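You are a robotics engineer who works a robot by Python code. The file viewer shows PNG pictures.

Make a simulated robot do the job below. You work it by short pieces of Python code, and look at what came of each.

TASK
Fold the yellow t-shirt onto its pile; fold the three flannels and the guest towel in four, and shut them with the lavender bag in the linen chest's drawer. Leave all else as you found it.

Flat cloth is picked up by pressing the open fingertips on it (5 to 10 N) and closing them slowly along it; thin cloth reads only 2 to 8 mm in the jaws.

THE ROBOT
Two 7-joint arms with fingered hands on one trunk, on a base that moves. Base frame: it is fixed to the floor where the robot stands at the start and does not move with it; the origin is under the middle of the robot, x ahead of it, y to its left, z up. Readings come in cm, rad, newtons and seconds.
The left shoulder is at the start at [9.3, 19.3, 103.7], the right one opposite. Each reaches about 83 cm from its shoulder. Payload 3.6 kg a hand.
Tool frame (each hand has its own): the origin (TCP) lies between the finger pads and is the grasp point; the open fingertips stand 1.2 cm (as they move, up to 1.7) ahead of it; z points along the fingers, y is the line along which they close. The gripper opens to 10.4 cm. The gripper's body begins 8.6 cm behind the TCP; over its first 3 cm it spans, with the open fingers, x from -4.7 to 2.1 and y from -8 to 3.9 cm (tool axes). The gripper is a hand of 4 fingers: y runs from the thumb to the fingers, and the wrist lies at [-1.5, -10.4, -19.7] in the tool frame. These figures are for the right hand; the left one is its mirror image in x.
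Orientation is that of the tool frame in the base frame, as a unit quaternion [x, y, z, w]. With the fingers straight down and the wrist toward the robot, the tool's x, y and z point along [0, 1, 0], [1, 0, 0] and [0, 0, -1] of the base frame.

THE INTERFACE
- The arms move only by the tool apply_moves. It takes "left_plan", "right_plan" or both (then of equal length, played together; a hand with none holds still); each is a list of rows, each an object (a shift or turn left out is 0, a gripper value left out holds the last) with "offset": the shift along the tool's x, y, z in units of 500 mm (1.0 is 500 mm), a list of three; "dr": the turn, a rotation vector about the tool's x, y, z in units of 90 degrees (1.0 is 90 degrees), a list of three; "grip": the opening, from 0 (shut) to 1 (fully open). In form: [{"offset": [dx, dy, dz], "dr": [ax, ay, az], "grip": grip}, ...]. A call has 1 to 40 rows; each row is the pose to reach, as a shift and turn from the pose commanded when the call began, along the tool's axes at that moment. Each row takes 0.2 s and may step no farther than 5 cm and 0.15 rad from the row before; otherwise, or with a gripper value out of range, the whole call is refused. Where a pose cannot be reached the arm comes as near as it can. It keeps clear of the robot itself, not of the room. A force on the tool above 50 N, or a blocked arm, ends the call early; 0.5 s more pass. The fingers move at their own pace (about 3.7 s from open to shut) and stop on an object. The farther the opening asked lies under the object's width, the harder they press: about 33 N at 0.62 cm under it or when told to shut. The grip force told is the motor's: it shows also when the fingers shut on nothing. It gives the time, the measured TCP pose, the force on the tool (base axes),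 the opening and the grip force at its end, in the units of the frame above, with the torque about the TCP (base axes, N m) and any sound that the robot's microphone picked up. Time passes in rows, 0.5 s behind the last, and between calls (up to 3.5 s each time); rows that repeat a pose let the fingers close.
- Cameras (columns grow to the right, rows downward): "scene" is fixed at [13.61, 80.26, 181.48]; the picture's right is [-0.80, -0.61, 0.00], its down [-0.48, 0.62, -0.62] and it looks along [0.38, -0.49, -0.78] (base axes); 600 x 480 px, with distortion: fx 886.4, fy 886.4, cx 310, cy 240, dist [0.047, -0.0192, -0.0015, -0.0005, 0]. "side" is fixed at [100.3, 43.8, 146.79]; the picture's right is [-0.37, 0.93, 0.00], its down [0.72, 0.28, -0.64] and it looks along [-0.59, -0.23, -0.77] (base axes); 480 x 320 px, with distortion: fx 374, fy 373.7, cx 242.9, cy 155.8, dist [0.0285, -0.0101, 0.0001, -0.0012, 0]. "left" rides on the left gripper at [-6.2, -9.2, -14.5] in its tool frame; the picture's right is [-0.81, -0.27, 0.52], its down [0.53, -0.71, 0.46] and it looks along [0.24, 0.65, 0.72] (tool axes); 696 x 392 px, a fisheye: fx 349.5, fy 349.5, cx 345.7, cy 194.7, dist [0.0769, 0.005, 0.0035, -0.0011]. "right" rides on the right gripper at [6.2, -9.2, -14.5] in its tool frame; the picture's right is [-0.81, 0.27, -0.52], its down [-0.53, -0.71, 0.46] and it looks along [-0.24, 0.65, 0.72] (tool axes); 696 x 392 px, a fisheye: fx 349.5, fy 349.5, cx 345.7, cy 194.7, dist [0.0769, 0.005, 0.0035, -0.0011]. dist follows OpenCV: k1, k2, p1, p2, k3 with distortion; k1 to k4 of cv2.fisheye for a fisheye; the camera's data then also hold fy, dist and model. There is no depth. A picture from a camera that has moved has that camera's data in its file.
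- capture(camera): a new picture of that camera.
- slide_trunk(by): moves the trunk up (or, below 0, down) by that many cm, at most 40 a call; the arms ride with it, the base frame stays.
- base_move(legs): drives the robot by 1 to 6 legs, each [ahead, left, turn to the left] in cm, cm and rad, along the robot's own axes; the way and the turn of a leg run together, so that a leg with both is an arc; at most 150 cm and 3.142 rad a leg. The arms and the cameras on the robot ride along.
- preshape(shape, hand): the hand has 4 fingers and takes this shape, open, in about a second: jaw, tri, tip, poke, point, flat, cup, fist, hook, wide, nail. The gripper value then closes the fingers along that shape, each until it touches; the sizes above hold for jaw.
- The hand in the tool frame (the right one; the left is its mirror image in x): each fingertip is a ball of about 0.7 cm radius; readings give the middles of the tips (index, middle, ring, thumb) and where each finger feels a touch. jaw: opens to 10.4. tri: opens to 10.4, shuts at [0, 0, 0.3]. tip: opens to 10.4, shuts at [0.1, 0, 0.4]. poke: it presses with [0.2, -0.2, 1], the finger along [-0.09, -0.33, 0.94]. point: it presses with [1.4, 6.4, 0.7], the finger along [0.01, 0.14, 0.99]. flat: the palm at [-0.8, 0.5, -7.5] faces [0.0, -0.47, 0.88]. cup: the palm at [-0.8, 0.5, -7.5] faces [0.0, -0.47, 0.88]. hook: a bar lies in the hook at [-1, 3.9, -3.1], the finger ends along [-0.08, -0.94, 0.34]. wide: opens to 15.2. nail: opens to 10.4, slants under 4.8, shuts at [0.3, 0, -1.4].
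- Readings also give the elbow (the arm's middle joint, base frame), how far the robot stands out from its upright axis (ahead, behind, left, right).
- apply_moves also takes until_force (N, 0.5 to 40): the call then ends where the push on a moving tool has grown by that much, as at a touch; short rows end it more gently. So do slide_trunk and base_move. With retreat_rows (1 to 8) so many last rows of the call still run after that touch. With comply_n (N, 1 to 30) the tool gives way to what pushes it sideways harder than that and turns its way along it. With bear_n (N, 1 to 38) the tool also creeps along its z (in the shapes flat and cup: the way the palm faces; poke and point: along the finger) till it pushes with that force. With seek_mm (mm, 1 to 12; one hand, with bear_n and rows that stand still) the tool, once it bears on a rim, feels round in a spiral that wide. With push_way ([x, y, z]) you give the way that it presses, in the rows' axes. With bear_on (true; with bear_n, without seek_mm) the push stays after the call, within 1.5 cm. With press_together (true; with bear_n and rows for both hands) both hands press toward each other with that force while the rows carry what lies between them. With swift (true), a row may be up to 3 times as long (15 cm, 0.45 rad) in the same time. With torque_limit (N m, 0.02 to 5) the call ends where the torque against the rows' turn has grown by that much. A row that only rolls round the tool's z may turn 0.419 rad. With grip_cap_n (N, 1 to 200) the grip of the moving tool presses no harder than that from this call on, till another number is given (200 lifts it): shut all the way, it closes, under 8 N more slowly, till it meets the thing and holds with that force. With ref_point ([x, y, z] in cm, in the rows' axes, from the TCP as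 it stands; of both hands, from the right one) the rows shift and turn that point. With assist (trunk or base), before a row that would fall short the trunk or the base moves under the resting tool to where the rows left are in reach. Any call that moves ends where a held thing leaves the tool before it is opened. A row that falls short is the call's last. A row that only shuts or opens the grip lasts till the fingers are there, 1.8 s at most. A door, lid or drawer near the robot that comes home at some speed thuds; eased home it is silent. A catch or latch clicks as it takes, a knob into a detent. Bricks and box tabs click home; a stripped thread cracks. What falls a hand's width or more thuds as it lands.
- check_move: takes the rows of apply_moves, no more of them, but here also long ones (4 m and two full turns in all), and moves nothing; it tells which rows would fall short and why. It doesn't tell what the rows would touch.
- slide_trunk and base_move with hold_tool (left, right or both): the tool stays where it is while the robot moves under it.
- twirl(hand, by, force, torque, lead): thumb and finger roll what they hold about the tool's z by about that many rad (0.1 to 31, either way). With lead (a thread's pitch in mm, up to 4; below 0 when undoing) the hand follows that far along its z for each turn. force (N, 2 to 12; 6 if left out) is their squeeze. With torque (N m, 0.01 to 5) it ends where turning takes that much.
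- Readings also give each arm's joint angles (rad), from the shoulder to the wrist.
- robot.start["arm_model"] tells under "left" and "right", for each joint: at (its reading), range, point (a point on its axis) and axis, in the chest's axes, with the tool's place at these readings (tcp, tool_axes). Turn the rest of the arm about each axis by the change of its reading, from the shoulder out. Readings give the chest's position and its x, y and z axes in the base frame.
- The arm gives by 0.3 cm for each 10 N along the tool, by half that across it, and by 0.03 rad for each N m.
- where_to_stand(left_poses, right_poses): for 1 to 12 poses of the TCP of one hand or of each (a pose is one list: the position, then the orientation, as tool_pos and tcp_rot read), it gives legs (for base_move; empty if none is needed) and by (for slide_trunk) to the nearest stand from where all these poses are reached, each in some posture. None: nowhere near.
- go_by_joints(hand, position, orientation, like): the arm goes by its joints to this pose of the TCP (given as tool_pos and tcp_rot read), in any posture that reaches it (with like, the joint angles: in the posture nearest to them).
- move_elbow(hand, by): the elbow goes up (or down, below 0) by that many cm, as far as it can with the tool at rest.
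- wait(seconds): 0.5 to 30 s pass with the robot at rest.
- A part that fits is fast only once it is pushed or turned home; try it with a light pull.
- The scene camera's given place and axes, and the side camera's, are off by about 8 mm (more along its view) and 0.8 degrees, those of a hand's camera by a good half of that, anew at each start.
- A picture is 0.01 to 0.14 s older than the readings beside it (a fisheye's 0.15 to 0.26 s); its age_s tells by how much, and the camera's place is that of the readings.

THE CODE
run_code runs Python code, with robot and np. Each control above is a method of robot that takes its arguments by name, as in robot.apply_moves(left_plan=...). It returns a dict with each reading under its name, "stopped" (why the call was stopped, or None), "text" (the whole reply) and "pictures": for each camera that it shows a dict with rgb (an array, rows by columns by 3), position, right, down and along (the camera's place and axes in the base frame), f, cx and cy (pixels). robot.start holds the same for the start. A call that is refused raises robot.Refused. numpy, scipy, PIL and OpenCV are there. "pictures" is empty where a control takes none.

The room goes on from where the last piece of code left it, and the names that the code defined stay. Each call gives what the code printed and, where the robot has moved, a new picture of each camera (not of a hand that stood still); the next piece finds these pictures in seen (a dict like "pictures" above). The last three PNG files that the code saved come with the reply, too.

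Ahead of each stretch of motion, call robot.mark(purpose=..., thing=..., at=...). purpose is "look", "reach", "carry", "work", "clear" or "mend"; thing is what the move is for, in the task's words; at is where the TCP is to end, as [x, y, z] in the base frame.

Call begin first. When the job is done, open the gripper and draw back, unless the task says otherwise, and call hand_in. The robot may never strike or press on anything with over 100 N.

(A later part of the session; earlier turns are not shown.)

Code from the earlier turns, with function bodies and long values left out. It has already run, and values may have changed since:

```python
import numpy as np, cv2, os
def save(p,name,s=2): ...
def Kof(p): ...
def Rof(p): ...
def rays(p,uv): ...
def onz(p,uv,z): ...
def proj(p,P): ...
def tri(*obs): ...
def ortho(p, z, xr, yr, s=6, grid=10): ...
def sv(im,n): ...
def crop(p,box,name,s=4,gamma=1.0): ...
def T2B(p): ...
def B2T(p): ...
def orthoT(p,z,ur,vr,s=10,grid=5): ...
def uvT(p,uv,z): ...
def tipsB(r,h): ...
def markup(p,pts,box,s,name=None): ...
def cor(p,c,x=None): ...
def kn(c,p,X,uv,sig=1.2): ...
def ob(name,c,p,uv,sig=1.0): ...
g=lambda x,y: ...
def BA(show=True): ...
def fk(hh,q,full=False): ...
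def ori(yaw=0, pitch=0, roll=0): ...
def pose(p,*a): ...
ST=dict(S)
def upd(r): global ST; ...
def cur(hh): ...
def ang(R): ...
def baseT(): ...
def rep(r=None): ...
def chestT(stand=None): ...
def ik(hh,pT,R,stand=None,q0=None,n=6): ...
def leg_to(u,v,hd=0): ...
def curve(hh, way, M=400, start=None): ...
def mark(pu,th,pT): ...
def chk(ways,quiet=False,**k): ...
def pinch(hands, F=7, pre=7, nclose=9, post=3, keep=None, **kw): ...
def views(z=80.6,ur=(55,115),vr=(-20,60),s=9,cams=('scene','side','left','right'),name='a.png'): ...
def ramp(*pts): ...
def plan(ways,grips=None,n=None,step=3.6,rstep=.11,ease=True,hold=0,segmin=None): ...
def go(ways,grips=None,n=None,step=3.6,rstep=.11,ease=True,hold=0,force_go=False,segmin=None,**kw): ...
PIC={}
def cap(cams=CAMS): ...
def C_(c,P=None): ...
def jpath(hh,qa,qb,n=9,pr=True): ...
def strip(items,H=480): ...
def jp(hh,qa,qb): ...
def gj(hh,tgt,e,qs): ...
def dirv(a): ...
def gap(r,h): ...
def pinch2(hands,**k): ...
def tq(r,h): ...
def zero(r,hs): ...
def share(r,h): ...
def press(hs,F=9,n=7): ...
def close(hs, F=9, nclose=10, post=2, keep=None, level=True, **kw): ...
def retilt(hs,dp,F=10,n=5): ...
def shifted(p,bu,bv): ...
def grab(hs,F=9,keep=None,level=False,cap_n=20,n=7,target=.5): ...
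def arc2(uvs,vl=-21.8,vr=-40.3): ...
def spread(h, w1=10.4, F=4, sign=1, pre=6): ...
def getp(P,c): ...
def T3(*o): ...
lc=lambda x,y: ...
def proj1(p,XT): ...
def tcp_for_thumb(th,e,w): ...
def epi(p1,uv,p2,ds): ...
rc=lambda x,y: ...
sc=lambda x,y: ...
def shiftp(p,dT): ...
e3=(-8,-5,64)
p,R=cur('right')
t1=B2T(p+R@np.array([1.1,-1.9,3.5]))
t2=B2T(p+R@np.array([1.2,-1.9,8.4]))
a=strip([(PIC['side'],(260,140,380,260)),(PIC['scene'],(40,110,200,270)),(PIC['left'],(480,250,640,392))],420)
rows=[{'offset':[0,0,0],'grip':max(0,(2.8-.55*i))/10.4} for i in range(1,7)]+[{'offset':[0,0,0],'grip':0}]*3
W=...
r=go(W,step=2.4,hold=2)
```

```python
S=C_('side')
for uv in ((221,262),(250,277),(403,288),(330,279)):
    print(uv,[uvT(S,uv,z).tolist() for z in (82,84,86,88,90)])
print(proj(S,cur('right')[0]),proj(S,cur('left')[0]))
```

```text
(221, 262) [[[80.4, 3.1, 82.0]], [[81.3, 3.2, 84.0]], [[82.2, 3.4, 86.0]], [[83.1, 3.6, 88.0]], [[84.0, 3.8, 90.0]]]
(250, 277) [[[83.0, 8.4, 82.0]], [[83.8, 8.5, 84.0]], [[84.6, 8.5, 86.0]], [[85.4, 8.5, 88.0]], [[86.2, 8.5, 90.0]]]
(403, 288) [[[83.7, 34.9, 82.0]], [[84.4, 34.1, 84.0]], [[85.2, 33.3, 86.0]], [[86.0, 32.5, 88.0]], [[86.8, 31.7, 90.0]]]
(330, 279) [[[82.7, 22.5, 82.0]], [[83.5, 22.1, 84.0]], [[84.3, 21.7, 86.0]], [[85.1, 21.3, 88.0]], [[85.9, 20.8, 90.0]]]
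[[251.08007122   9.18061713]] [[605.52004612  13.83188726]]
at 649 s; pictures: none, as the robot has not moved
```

```python
def two(pts,vl=36.8,vr=9.6): return {h:[((u,v,z),(0,p,0)) for u,z,p in pts] for h,v in(('left',vl),('right',vr))}
W1=two([(73,132,38),(77,128.3,33),(82,124.5,25),(89,118,18),(96.5,110,12),(102,104,10)])
print(chk(W1))
for h in W1:
    q=np.array(ST[h+'_joint angles'])
    for pp,ee in W1[h]+two([(95,101,12),(86,94,16),(79,87,20),(76,83,20)])[h]:
        er,q,el=ik(h,pp,ori(*ee),None,q,1);print(h,pp,er,q,el)
```

```text
16 rows: ["right hand would fall short: row 3, 4 (row 3: the arm would meet the robot's body; short by 0.6 cm and 0.017 rad; another posture of the arm reaches the last pose; with assist the robot looks for a place from which the rows are in reach)"]
False
left (73, 36.8, 132) 0.0 [ 2.66  1.17 -0.97  2.24  1.29 -1.66  0.98] [ 50.  61. 123.]
left (77, 36.8, 128.3) 0.0 [ 2.56  1.16 -1.04  2.2   1.24 -1.6   0.96] [ 51.  60. 122.]
left (82, 36.8, 124.5) 0.0 [ 2.48  1.09 -1.12  2.06  1.21 -1.55  0.9 ] [ 53.  59. 121.]
left (89, 36.8, 118) 0.0 [ 2.35  1.   -1.22  1.87  1.14 -1.43  0.84] [ 57.  58. 119.]
left (96.5, 36.8, 110) 0.0 [ 2.22  0.86 -1.31  1.59  1.09 -1.27  0.74] [ 60.  55. 117.]
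left (102, 36.8, 104) 0.0 [ 2.13  0.73 -1.35  1.32  1.06 -1.12  0.64] [ 63.  51. 115.]
left (95, 36.8, 101) 0.0 [ 2.05  0.95 -1.36  1.75  0.94 -1.15  0.88] [ 59.  57. 113.]
left (86, 36.8, 94) 0.0 [ 1.85  1.19 -1.41  2.18  0.61 -1.11  1.2 ] [ 52.  61. 111.]
left (79, 36.8, 87) 0.0 [ 1.61  1.32 -1.52  2.39  0.14 -1.08  1.49] [ 48.  62. 109.]
left (76, 36.8, 83) 0.0 [ 1.48  1.33 -1.59  2.41 -0.07 -1.09  1.61] [ 47.  62. 108.]
right (73, 9.6, 132) 0.0 [ 2.7   0.48 -1.05  2.14  1.09 -2.    1.39] [ 61. -18. 131.]
right (77, 9.6, 128.3) 0.0 [ 2.6   0.5  -1.11  2.11  1.05 -1.91  1.36] [ 63. -18. 129.]
right (82, 9.6, 124.5) 0.0 [ 2.5   0.5  -1.17  1.96  1.03 -1.81  1.28] [ 64. -18. 126.]
right (89, 9.6, 118) 0.0 [ 2.37  0.48 -1.25  1.78  0.97 -1.65  1.17] [ 66. -18. 122.]
right (96.5, 9.6, 110) 0.0 [ 2.23  0.4  -1.33  1.49  0.92 -1.45  1.05] [ 68. -15. 118.]
right (102, 9.6, 104) 0.0 [ 2.14  0.3  -1.37  1.21  0.89 -1.27  0.94] [ 69. -12. 116.]
right (95, 9.6, 101) 0.0 [ 2.07  0.46 -1.4   1.65  0.77 -1.4   1.19] [ 67. -17. 113.]
right (86, 9.6, 94) 0.0 [ 1.92  0.58 -1.49  2.08  0.5  -1.54  1.48] [ 65. -20. 109.]
right (79, 9.6, 87) 0.0 [ 1.74  0.59 -1.66  2.28  0.17 -1.67  1.66] [ 64. -21. 104.]
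right (76, 9.6, 83) 0.0 [ 1.65  0.58 -1.76  2.3   0.02 -1.71  1.73] [ 63. -20. 101.]
at 651 s; pictures: scene, side
```

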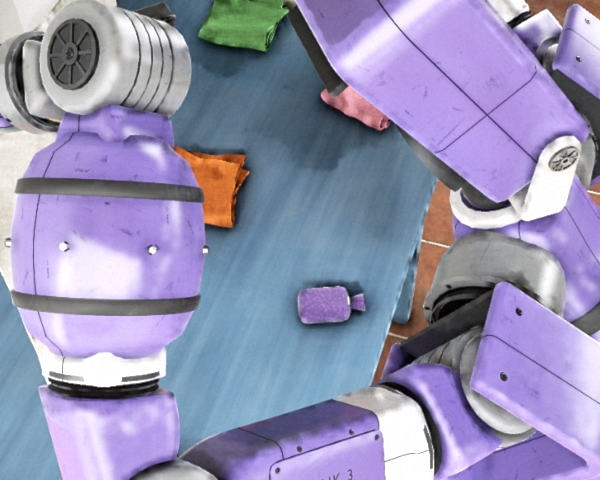

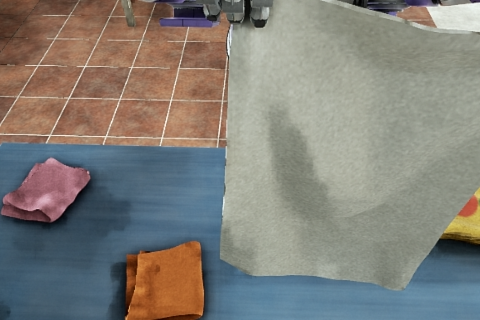

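```python
def two(pts,vl=36.8,vr=9.6,rr=12): return {h:[((u,v,z),(0,p,ro)) for u,z,p in pts] for h,v,ro in(('left',vl,0),('right',vr,rr))}
W1=two([(74.5,132,38),(78,128.3,33),(83,124.5,25),(89.5,118,18),(96.5,110.5,12),(102,104.5,10)])
mark('work','guest towel',(102,9.6,104.5))
r=go(W1,step=2.4,segmin=[6,2,2,3,4,3])
cap(); PT17=dict(PIC)
views(80.6,(62,112),(-5,50),11,('scene','side'),'a.png')
```

```text
t 656.1 stopped: None []
  left [101.8  36.7 104.5] ypr [-0. 10. -0.] F [ 0.3 -0.3 -0.2] w 0.0 gf 19.6 elb [ 63.  51. 115.] q [ 2.12  0.72 -1.32  1.31  1.06 -1.15  0.62]
  right [102.    9.8 104.5] ypr [ 0. 10. 12.] F [ 0.5  0.2 -0.2] w 0.47 gf 21.7 elb [ 68. -15. 113.] q [ 2.05  0.38 -1.21  1.26  0.93 -1.18  0.92]
  base [30.6 13.6 -0.3] chest [ 36.4  13.6 114.7] trunk [-37.0, 16.7] out [76.0, 27.0, 45.0, 36.0]
at 657 s; pictures: scene, right, left, side, a.png
```

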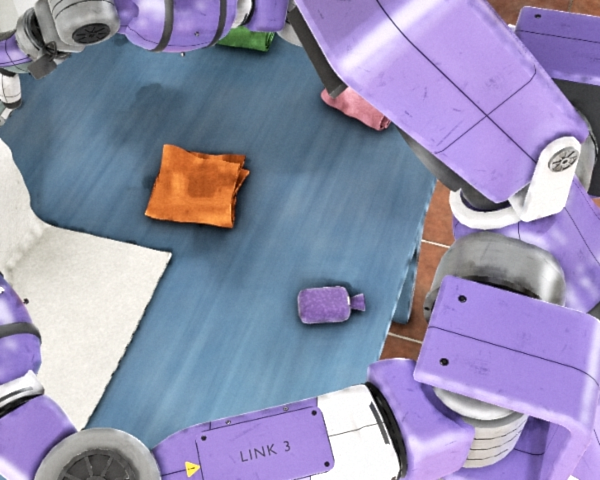

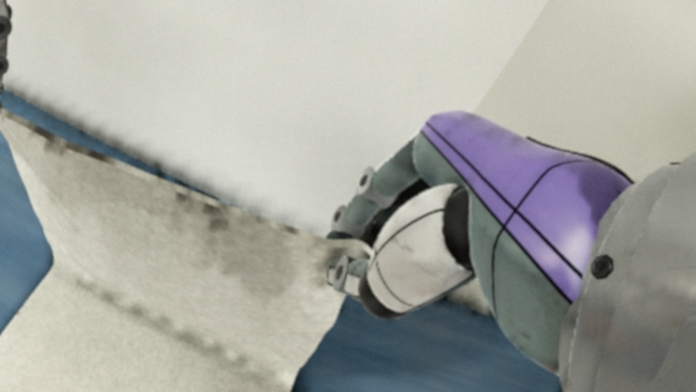

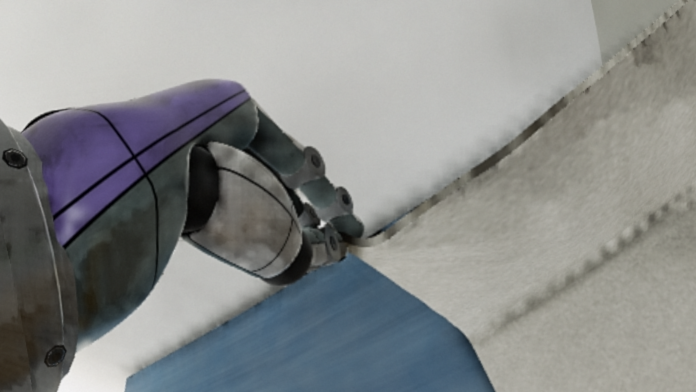

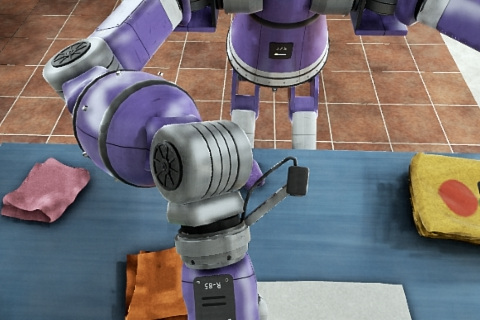

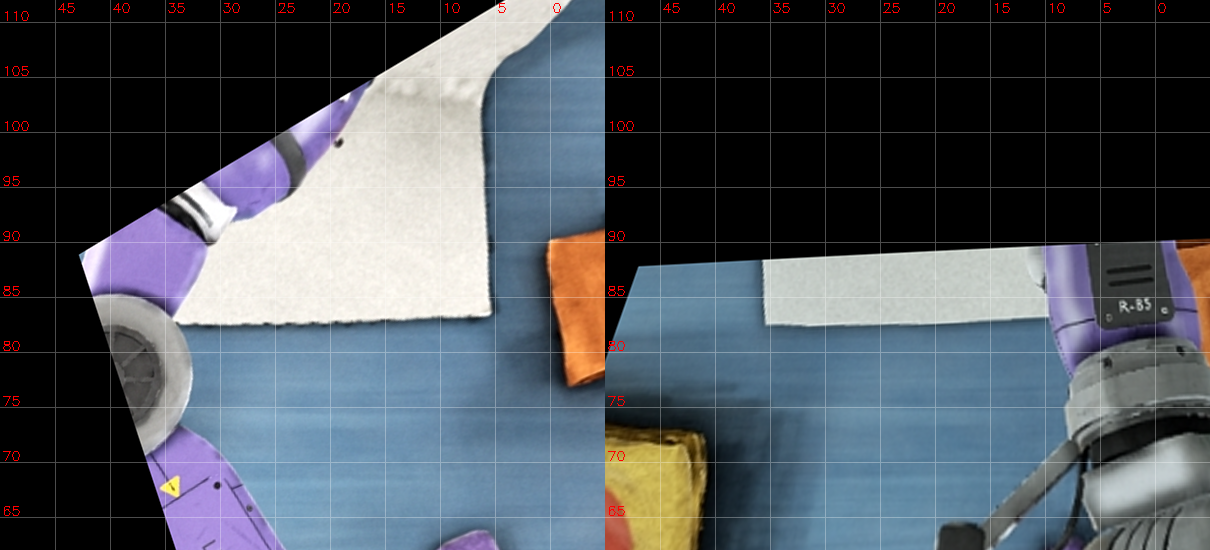

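```python
W2={'left':[((95.5,36.2,100),(0,14,0)),((88.5,35.6,92.5),(0,22,0)),((83.3,35.2,84.8),(0,30,0))],
    'right':[((96.5,9,100),(0,14,10)),((90.3,8.3,92.5),(0,22,6)),((85.4,7.8,85),(0,30,0))]}
mark('work','guest towel',(85.4,7.8,85))
r=go(W2,step=2.0)
cap(); PT18=dict(PIC)
views(81,(72,112),(0,42),14,('scene','side','left','right'),'a.png')
```

```text
t 660.8 stopped: None []
  left [83.3 35.  84.8] ypr [ 0. 30. -0.] F [ 0.4 -1.   0. ] w 0.0 gf 20.5 elb [ 50.  60. 105.] q [ 1.46  1.17 -1.5   2.24 -0.2  -1.08  1.65]
  right [85.4  7.8 85. ] ypr [-0. 30.  0.] F [0.  0.6 0.1] w 0.49 gf 22.3 elb [ 61. -22. 100.] q [ 1.57  0.64 -1.57  2.09 -0.13 -1.46  1.58]
  base [30.6 13.6 -0.3] chest [ 36.4  13.6 114.7] trunk [-37.0, 16.7] out [58.0, 27.0, 53.0, 41.0]
at 661 s; pictures: scene, right, left, side, a.png
```

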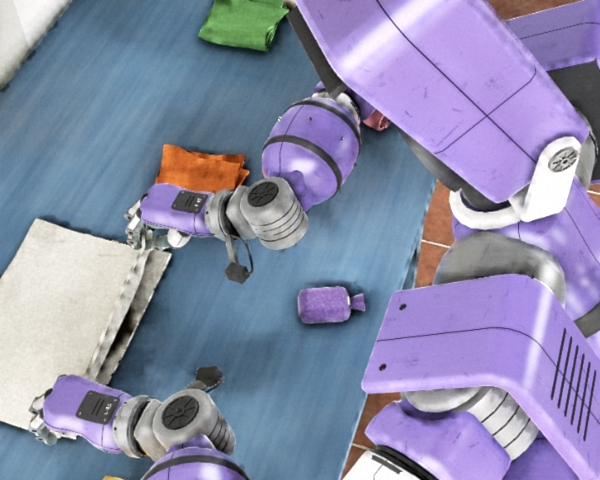

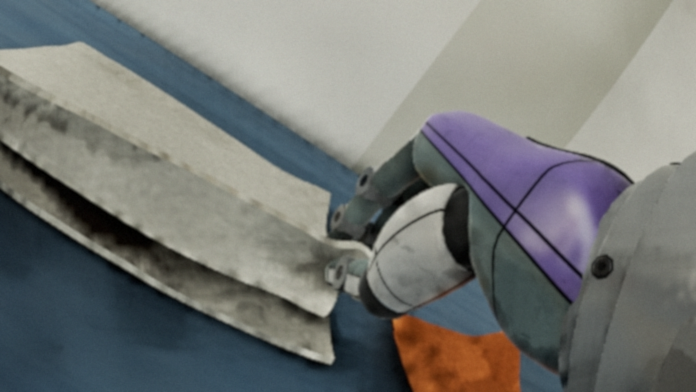

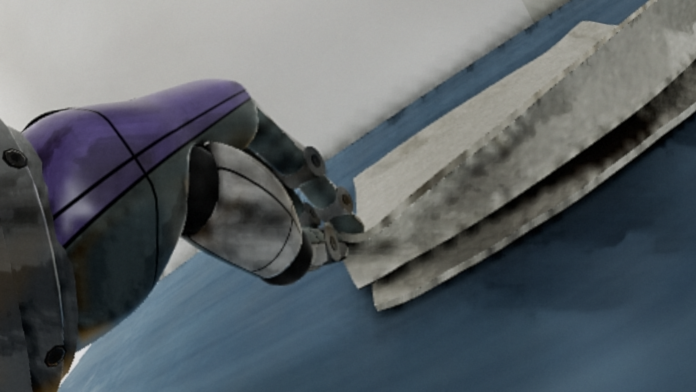

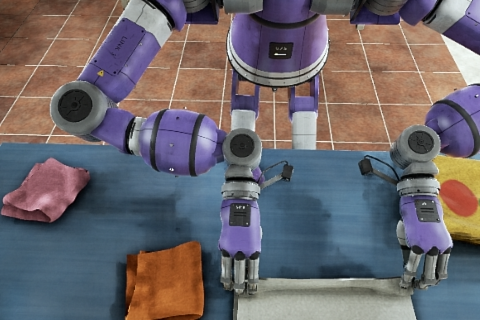

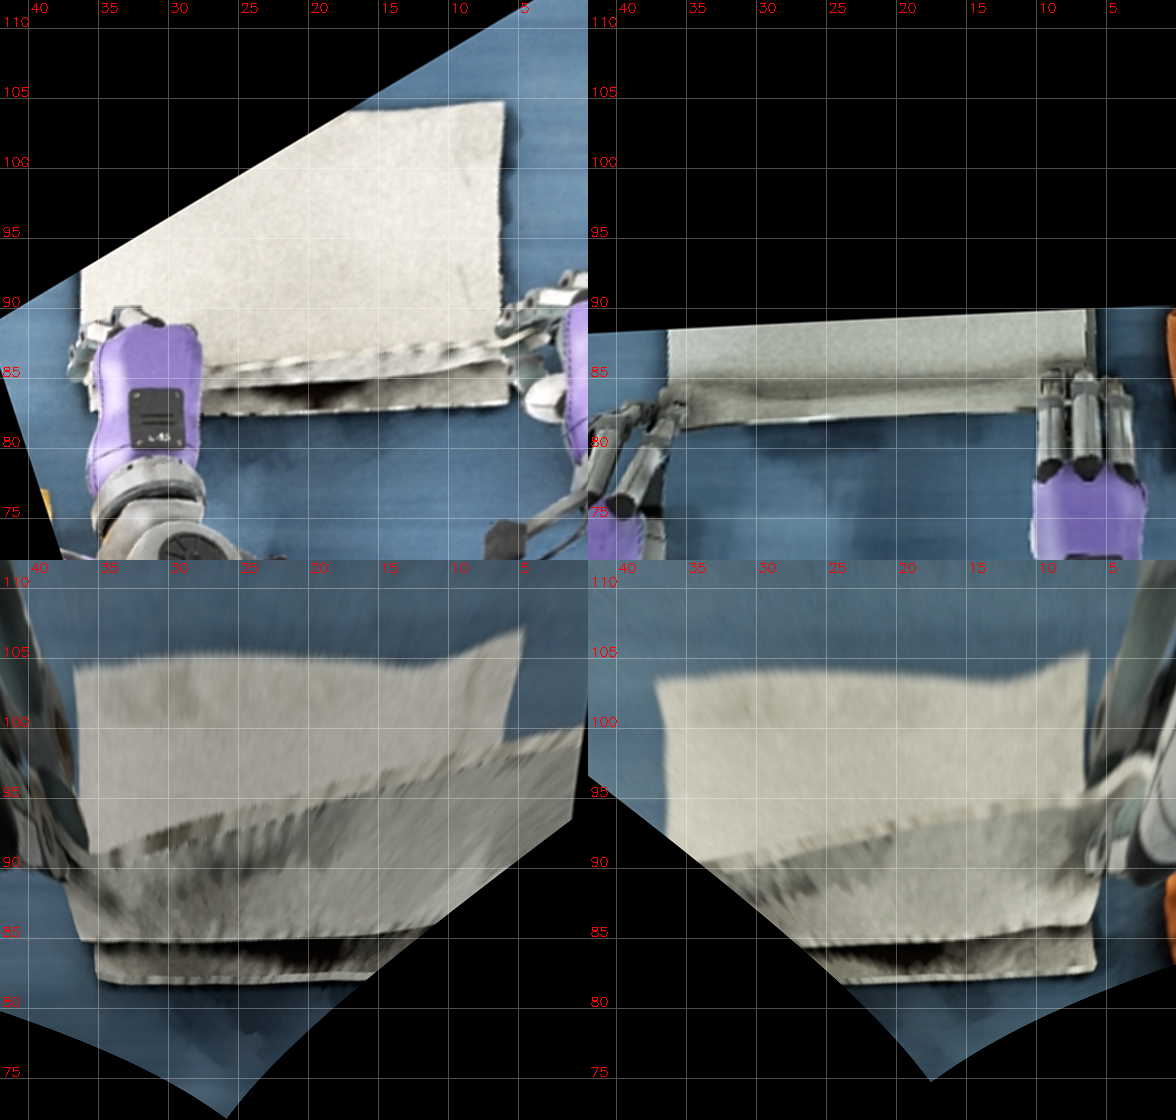

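```python
W3={'left':[((82.4,35,83.3),(0,32,0)),((81.8,35,82.2),(0,34,0))],'right':[((84.1,7.9,83.7),(0,32,0)),((83.2,7.9,82.4),(0,34,0))]}
mark('work','guest towel',(83.2,7.9,82.4))
r=go(W3,n=5,hold=1)
cap(); PT19=dict(PIC)
views(81,(72,112),(0,42),14,('scene','side'),'a.png')
```

```text
t 662.3 stopped: None []
  left [81.8 35.  82.2] ypr [-0. 34.  0.] F [ 0.4 -0.9  0.2] w 0.0 gf 20.6 elb [ 49.  60. 103.] q [ 1.34  1.16 -1.53  2.22 -0.44 -1.09  1.77]
  right [83.2  7.9 82.4] ypr [-0. 34.  0.] F [-0.1  0.4  0.3] w 0.49 gf 21.9 elb [ 60. -22.  98.] q [ 1.49  0.63 -1.65  2.1  -0.33 -1.49  1.67]
  base [30.6 13.6 -0.3] chest [ 36.4  13.6 114.7] trunk [-37.0, 16.7] out [55.0, 27.0, 53.0, 42.0]
at 662 s; pictures: scene, right, left, side, a.png
```

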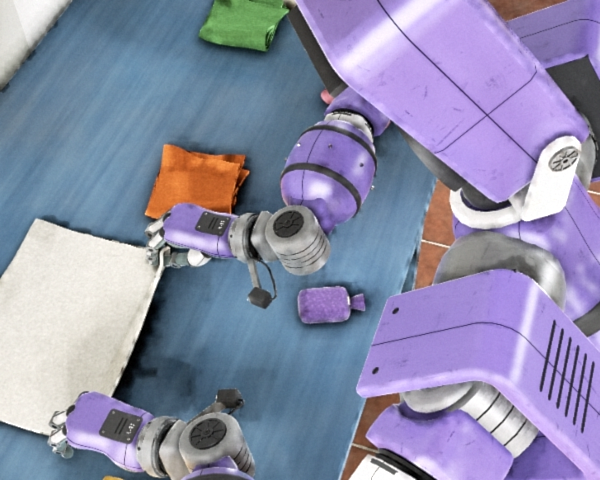

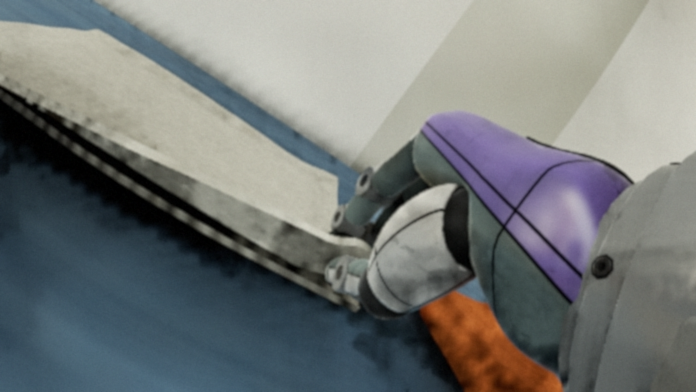

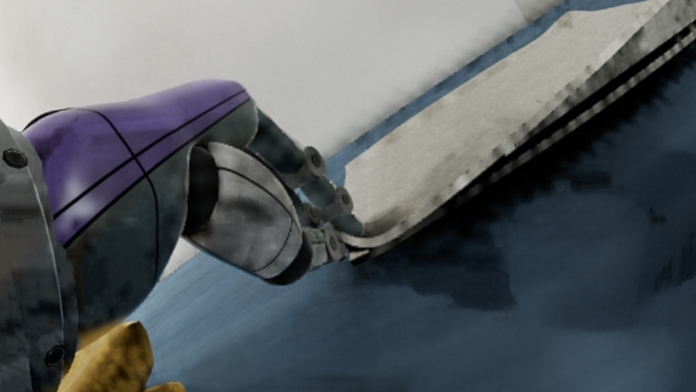

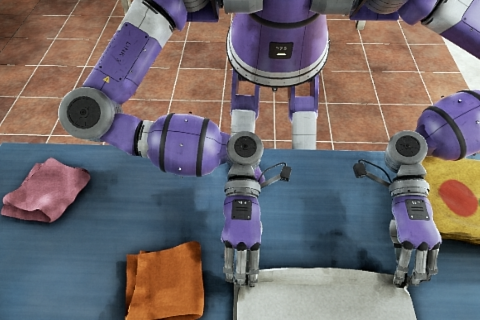

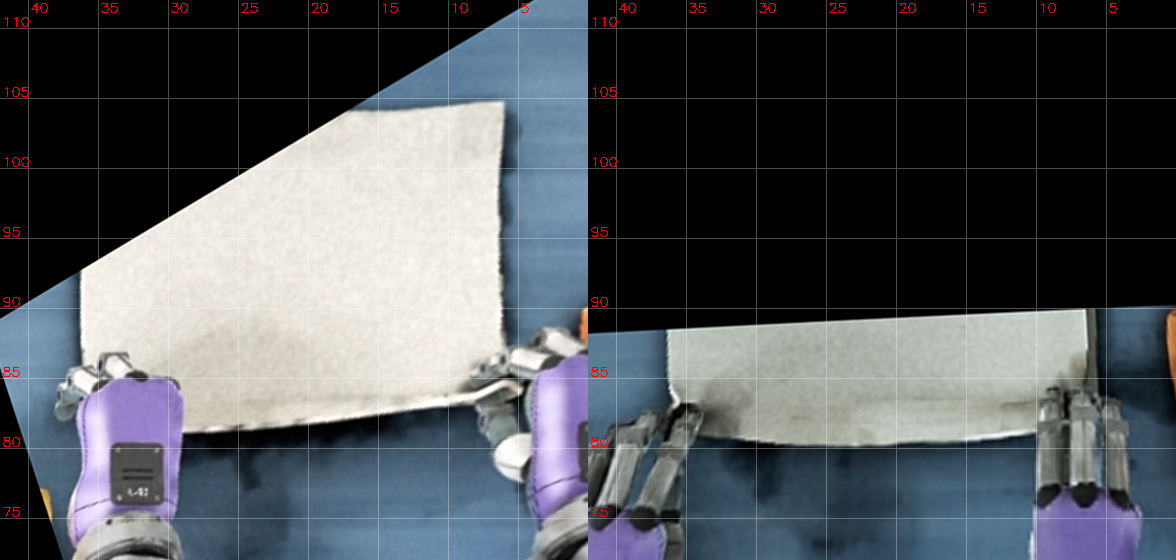

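```python
W4={'left':[((80.6,35,83.2),(0,34,0)),((78.6,35,85),(-6,28,0)),((80,34.5,90),(-45,10,0)),((84.5,34,89),(-86,0,0))],
    'right':[((82,7.9,83.4),(0,34,0)),((79.8,7.9,85.2),(6,28,0)),((84,11,91),(45,10,0)),((94.5,17.5,90),(88,0,0))]}
print(chk(W4,segmin=[4,2,1,1]))
for h,pp,ee in (('right',(101,33.5,81.9),(90,0,0)),('right',(101,21,96),(90,0,0)),('right',(101,9,83),(90,0,0)),('left',(84.5,33.5,81.9),(-90,0,0)),('left',(84.5,9,83),(-90,0,0))):
    print(h,pp,ik(h,pp,ori(*ee),(37,30,0),np.array([1.7,.7,-1.2,1.2,1.8,-1.2,-.5]),1))
```

```text
22 rows: ['every row is in reach']
True
right (101, 33.5, 81.9) (np.float64(0.11), array([ 1.88, -0.11, -1.39,  0.19,  1.98, -1.24, -1.43]), array([ 75.,  17., 107.]))
right (101, 21, 96) (np.float64(0.0), array([ 2.  ,  0.34, -1.17,  0.75,  1.83, -1.5 , -1.18]), array([ 75.,   3., 112.]))
right (101, 9, 83) (np.float64(0.0), array([ 1.86,  0.34, -1.16,  0.3 ,  1.84, -1.51, -1.7 ]), array([ 74.,   3., 107.]))
left (84.5, 33.5, 81.9) (np.float64(0.0), array([ 1.61,  0.67, -1.29,  1.72,  1.58, -1.06, -0.68]), array([ 68.,  67., 102.]))
left (84.5, 9, 83) (np.float64(0.0), array([ 1.78, -0.02, -1.48,  1.24,  1.47, -0.95, -0.41]), array([ 74.,  46., 104.]))
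at 662 s; pictures: scene, side
```

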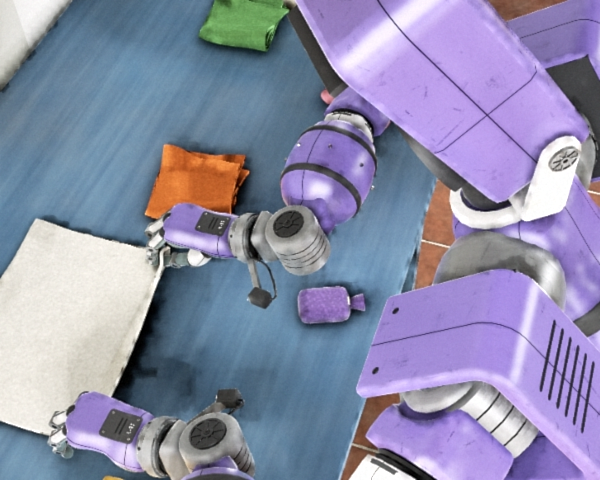

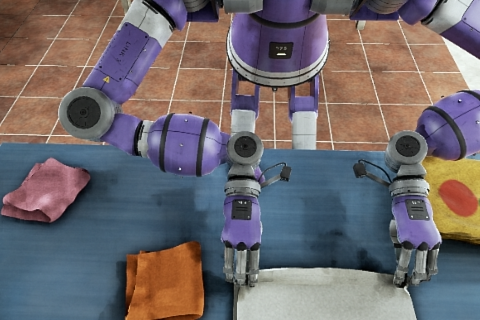

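```python
mark('clear','guest towel',(94.5,17.5,90))
g=ramp((0,.3),(1,2.4),(2,2.8),(4,4.8))
r=go(W4,grips={'left':g,'right':ramp((0,.5),(1,2.4),(2,2.8),(4,3.6))},segmin=[4,2,1,1])
cap(); PT20=dict(PIC)
views(81,(72,112),(0,42),14,('scene','side','left','right'),'a.png')
```

```text
t 667.4 stopped: None []
  left [84.6 34.  89. ] ypr [-86.   0.  -0.] F [ 0.4 -0.  -0.2] w 4.73 gf 0.0 elb [ 59.  56. 111.] q [ 1.98  0.94 -1.54  1.44  2.08 -1.17 -1.13]
  right [94.4 17.6 90. ] ypr [88. -0. -0.] F [ 0.3 -0.2  0. ] w 3.59 gf 0.1 elb [ 69.  -5. 111.] q [ 2.01  0.07 -1.47  0.62  2.   -1.22 -1.11]
  base [30.6 13.6 -0.3] chest [ 36.4  13.6 114.6] trunk [-37.0, 16.7] out [70.0, 27.0, 49.0, 26.0]
at 667 s; pictures: scene, right, left, side, a.png
```

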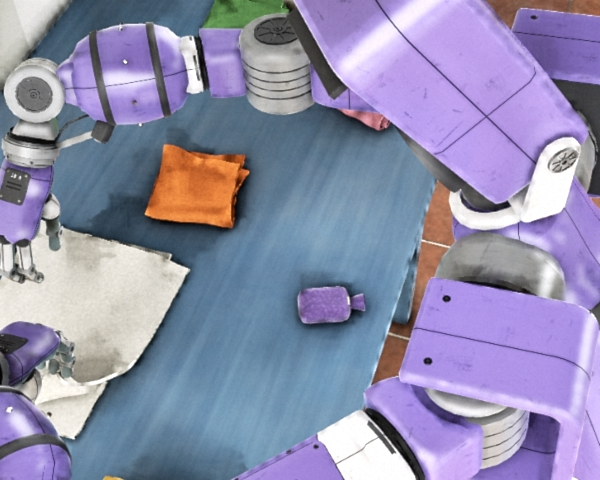

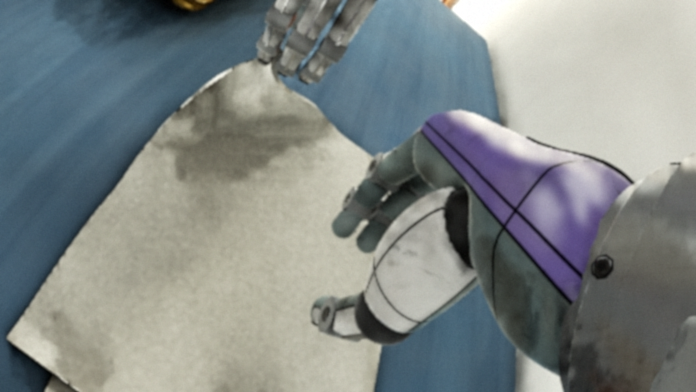

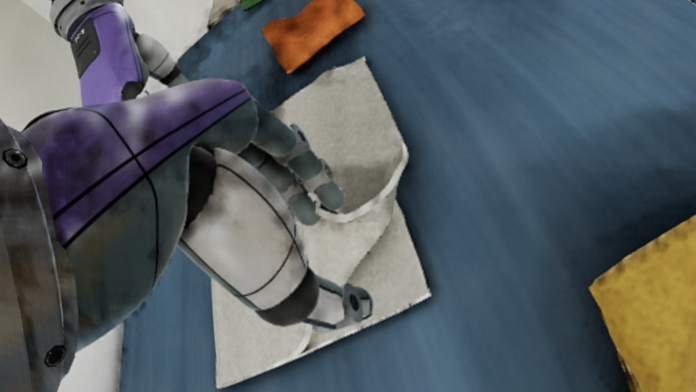

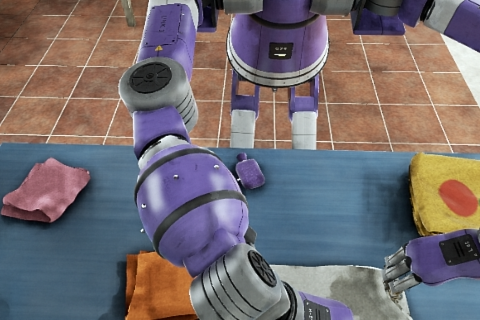

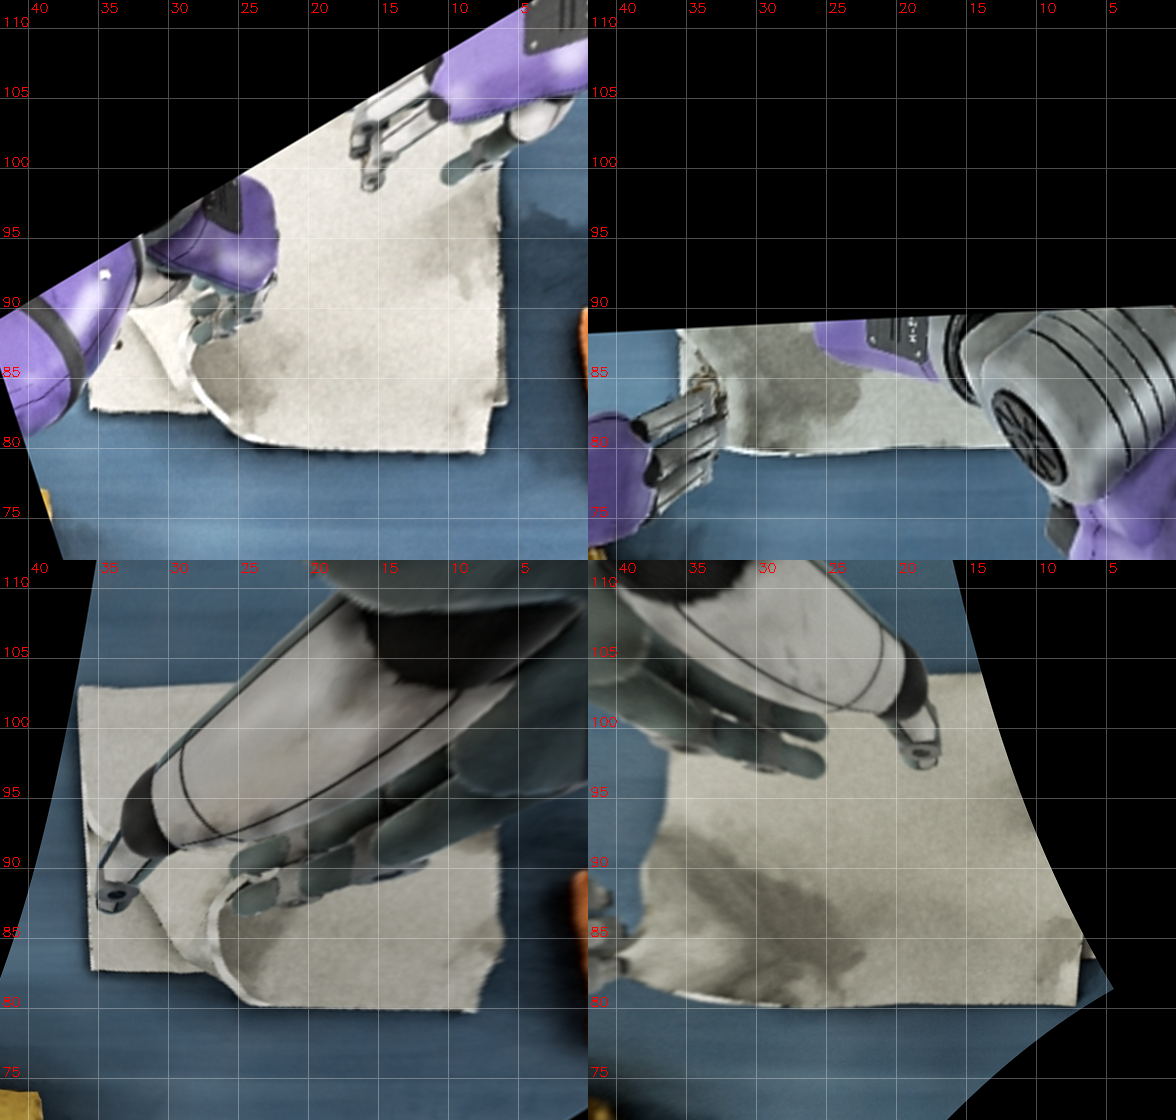

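```python
crop(PIC['left'],(260,130,440,310),'a.png',6,1.0)
crop(PIC['right'],(190,0,380,150),'b.png',6,1.0)
print(r.get('left_touch'),r['left_fingertips'])
```

```text
None [[-0.62, 3.15, 0.44], [1.07, 3.04, 0.44], [2.77, 3.04, 0.03], [0.03, -3.24, 0.35]]
at 667 s; pictures: a.png, b.png
```

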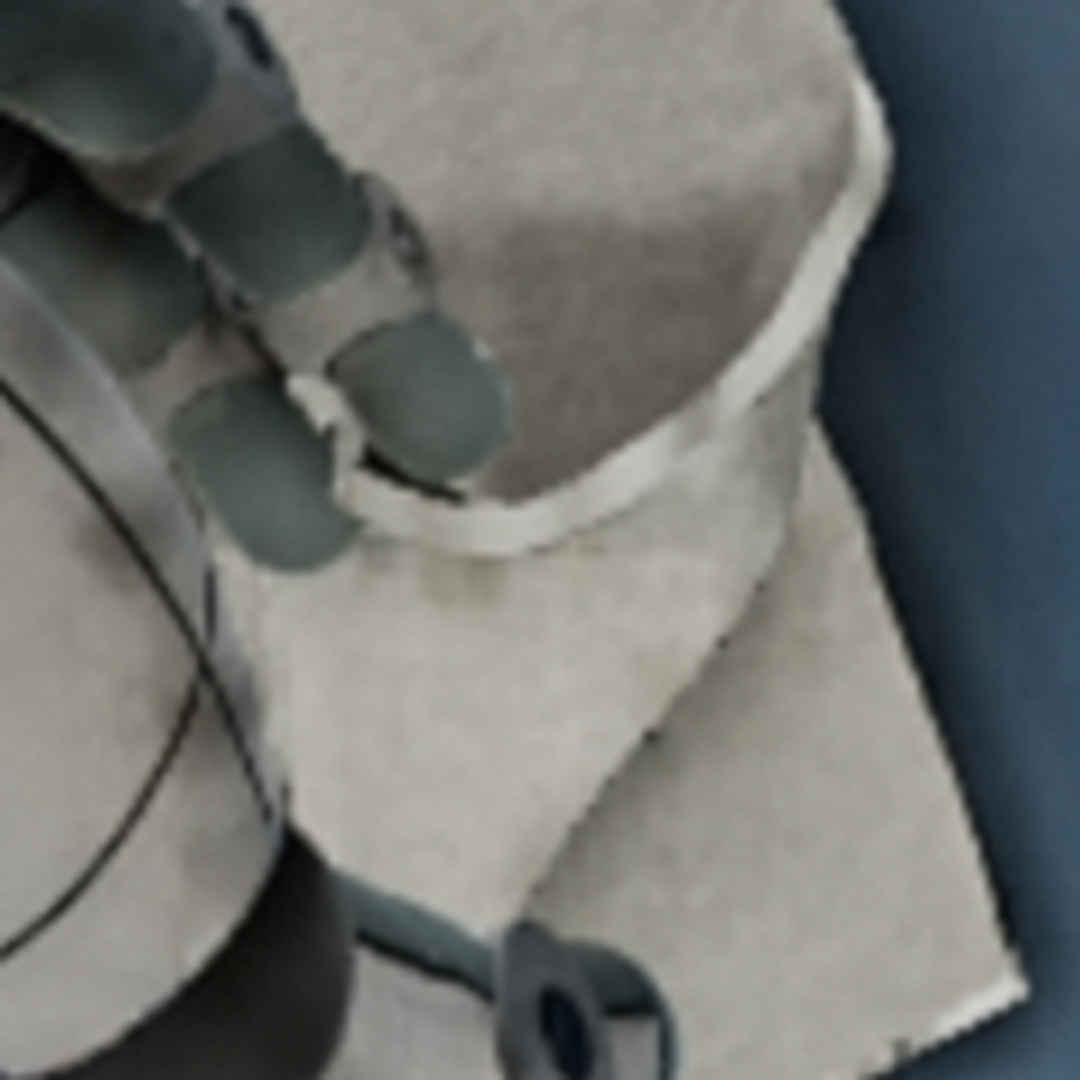

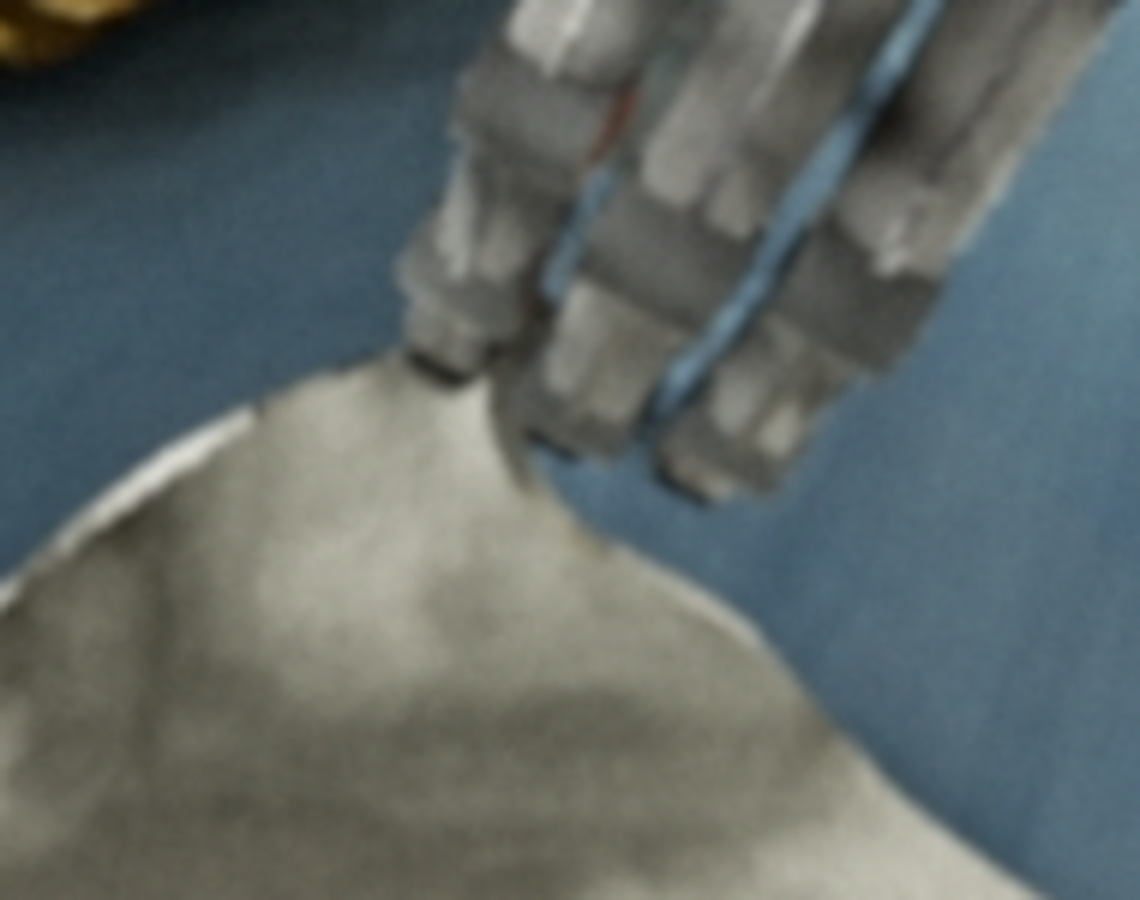

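```python
mark('mend','guest towel',(80.9,10,82.1))
r=go({'right':[((84,11.5,87),(90,0,-1)),((80.9,10,82.1),(91,0,-2))]},grips={'right':3.0},step=2.8)
print(B2T(tipsB(r,'right')).round(1))
cap(); 
views(80.8,(74,92),(2,20),26,('scene','right'),'a.png')
```

```text
t 669.8 stopped: None []
  left [84.6 34.  89. ] ypr [-86.   0.  -0.] F [ 0.3 -0.3 -0.1] w 4.73 gf 0.0 elb [ 59.  56. 111.] q [ 1.98  0.94 -1.54  1.45  2.08 -1.17 -1.12]
  right [80.9 10.  82.1] ypr [91.  0. -2.] F [ 0.2 -0.4  0. ] w 3.2 gf 0.1 elb [ 64. -22. 107.] q [ 1.87  0.65 -1.61  1.62  1.81 -0.87 -0.81]
  base [30.6 13.6 -0.3] chest [ 36.4  13.6 114.6] trunk [-37.0, 16.7] out [60.0, 27.0, 49.0, 43.0]
[[80.3 12.2 81.7]
 [82.1 12.1 81.6]
 [83.7 12.3 82.2]
 [80.9  7.6 81.9]]
at 670 s; pictures: scene, right, side, a.png
```

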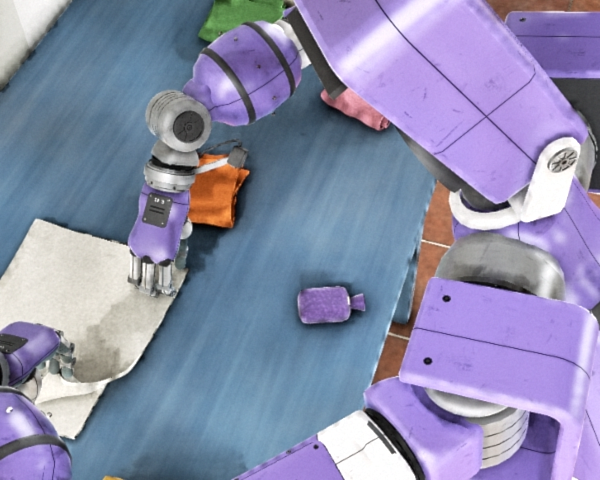

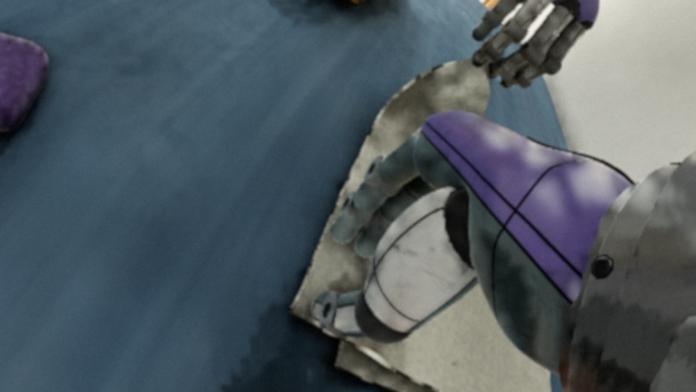

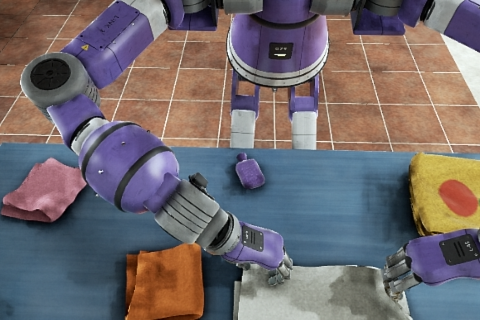

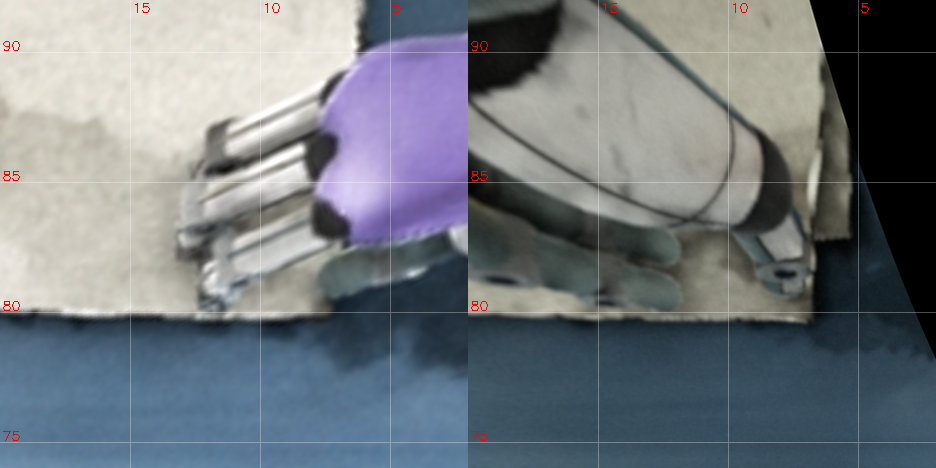

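```python
zero(r,['right'])
ok=grab(['right'],F=9,keep={'right':0.2},cap_n=22)
cap(); 
crop(PIC['right'],(240,170,440,392),'a.png',4,1.0)
```

```text
t 671.7 stopped: None []
  left [84.5 34.  89. ] ypr [-86.   0.  -0.] F [ 0.3 -0.3 -0.1] w 4.76 gf 0.1 elb [ 59.  56. 111.] q [ 1.98  0.94 -1.54  1.45  2.08 -1.17 -1.12]
  right [81.  10.2 81.4] ypr [91.  0. -2.] F [0.1 1.8 9.6] w 2.0 gf 0.8 elb [ 64. -22. 107.] q [ 1.85  0.65 -1.61  1.61  1.8  -0.86 -0.82]
  base [30.6 13.6 -0.3] chest [ 36.4  13.6 114.6] trunk [-37.0, 16.7] out [60.0, 27.0, 49.0, 42.0]
right Fz 9.6 load at y 0.41 thumb share 0.4 tips z [81.1  81.1  81.41 81.16]
t 674.5 stopped: None []
  left [84.5 34.  89. ] ypr [-86.   0.  -0.] F [ 0.3 -0.3  0. ] w 4.81 gf 0.1 elb [ 59.  56. 111.] q [ 1.98  0.94 -1.54  1.45  2.08 -1.17 -1.12]
  right [81.  10.3 81.4] ypr [91.  0. -2.] F [-1.3  0.5  9.2] w 0.42 gf 22.5 elb [ 64. -22. 107.] q [ 1.86  0.64 -1.61  1.61  1.79 -0.86 -0.81]
  base [30.6 13.6 -0.3] chest [ 36.4  13.6 114.6] trunk [-37.0, 16.7] out [60.0, 27.0, 49.0, 42.0]
right gap,thumb z (1.42, 0.11) [[80.8, 11.2, 81.0], [82.1, 11.2, 81.1], [83.8, 10.9, 81.5], [81.0, 9.7, 81.3]]
HOLD OK
at 675 s; pictures: scene, right, side, a.png
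```

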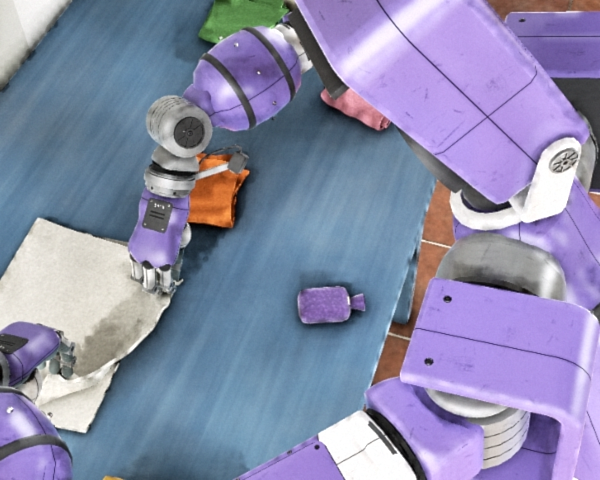

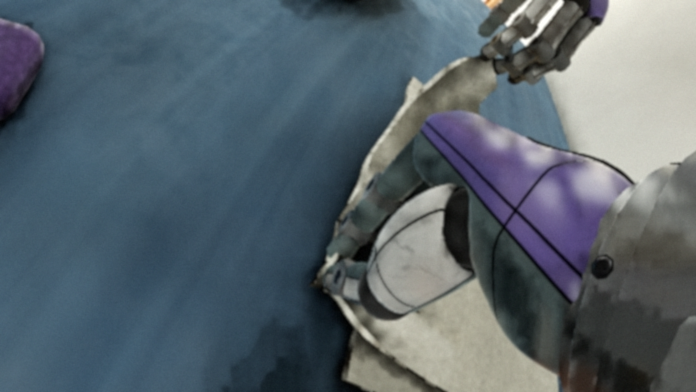

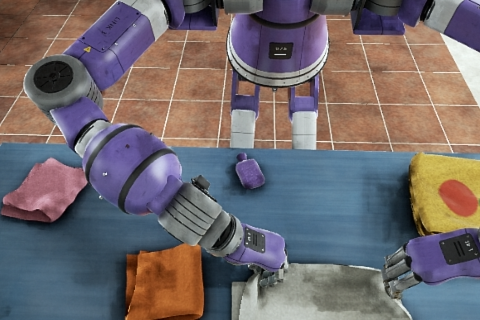

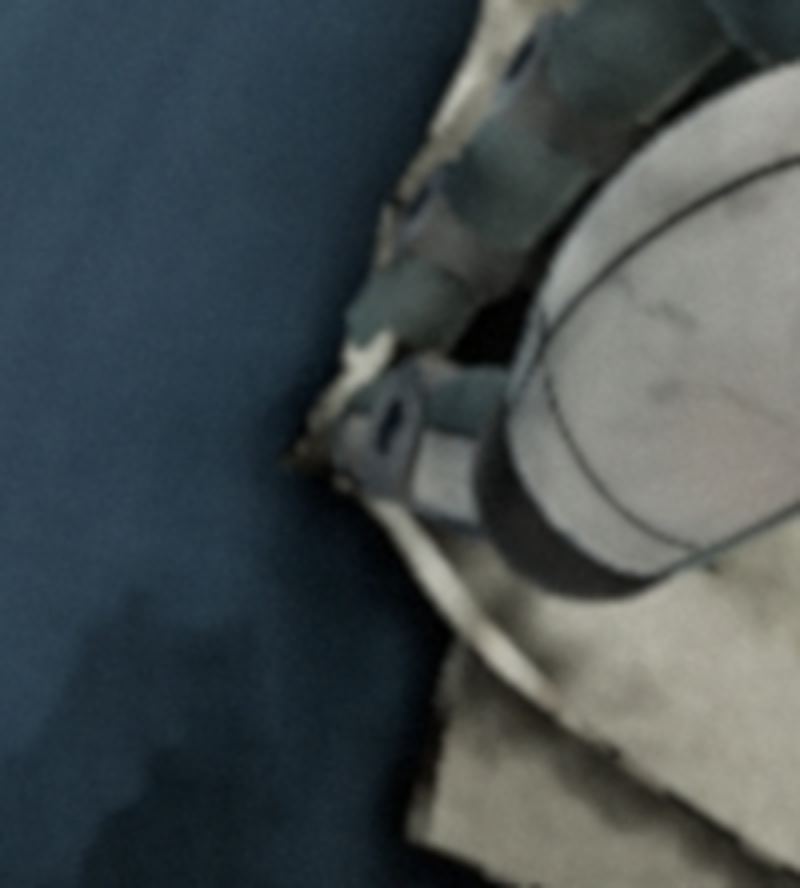

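```python
W5={'left':[((87,35.5,91),(-86,0,0)),((97,37.2,99),(-84,0,0))],'right':[((84.5,10,87.5),(88,0,-2)),((96.5,9.6,98.5),(80,0,-4))]}
print(chk(W5))
views(80.8,(72,112),(0,42),14,('scene','side','left','right'),'a.png')
```

```text
9 rows: ['left hand would fall short: row 9 (row 9: the arm is stretched; short by 1.3 cm and 0.0 rad; no clear posture reaches the last pose from here; it does with the base 10.0 cm ahead and 0.0 to the left; it does with the tool turned by [0.489, -0.175, 0.0] rad about the base axes; with assist the robot looks for a place from which the rows are in reach)']
False
at 675 s; pictures: scene, side, a.png
```

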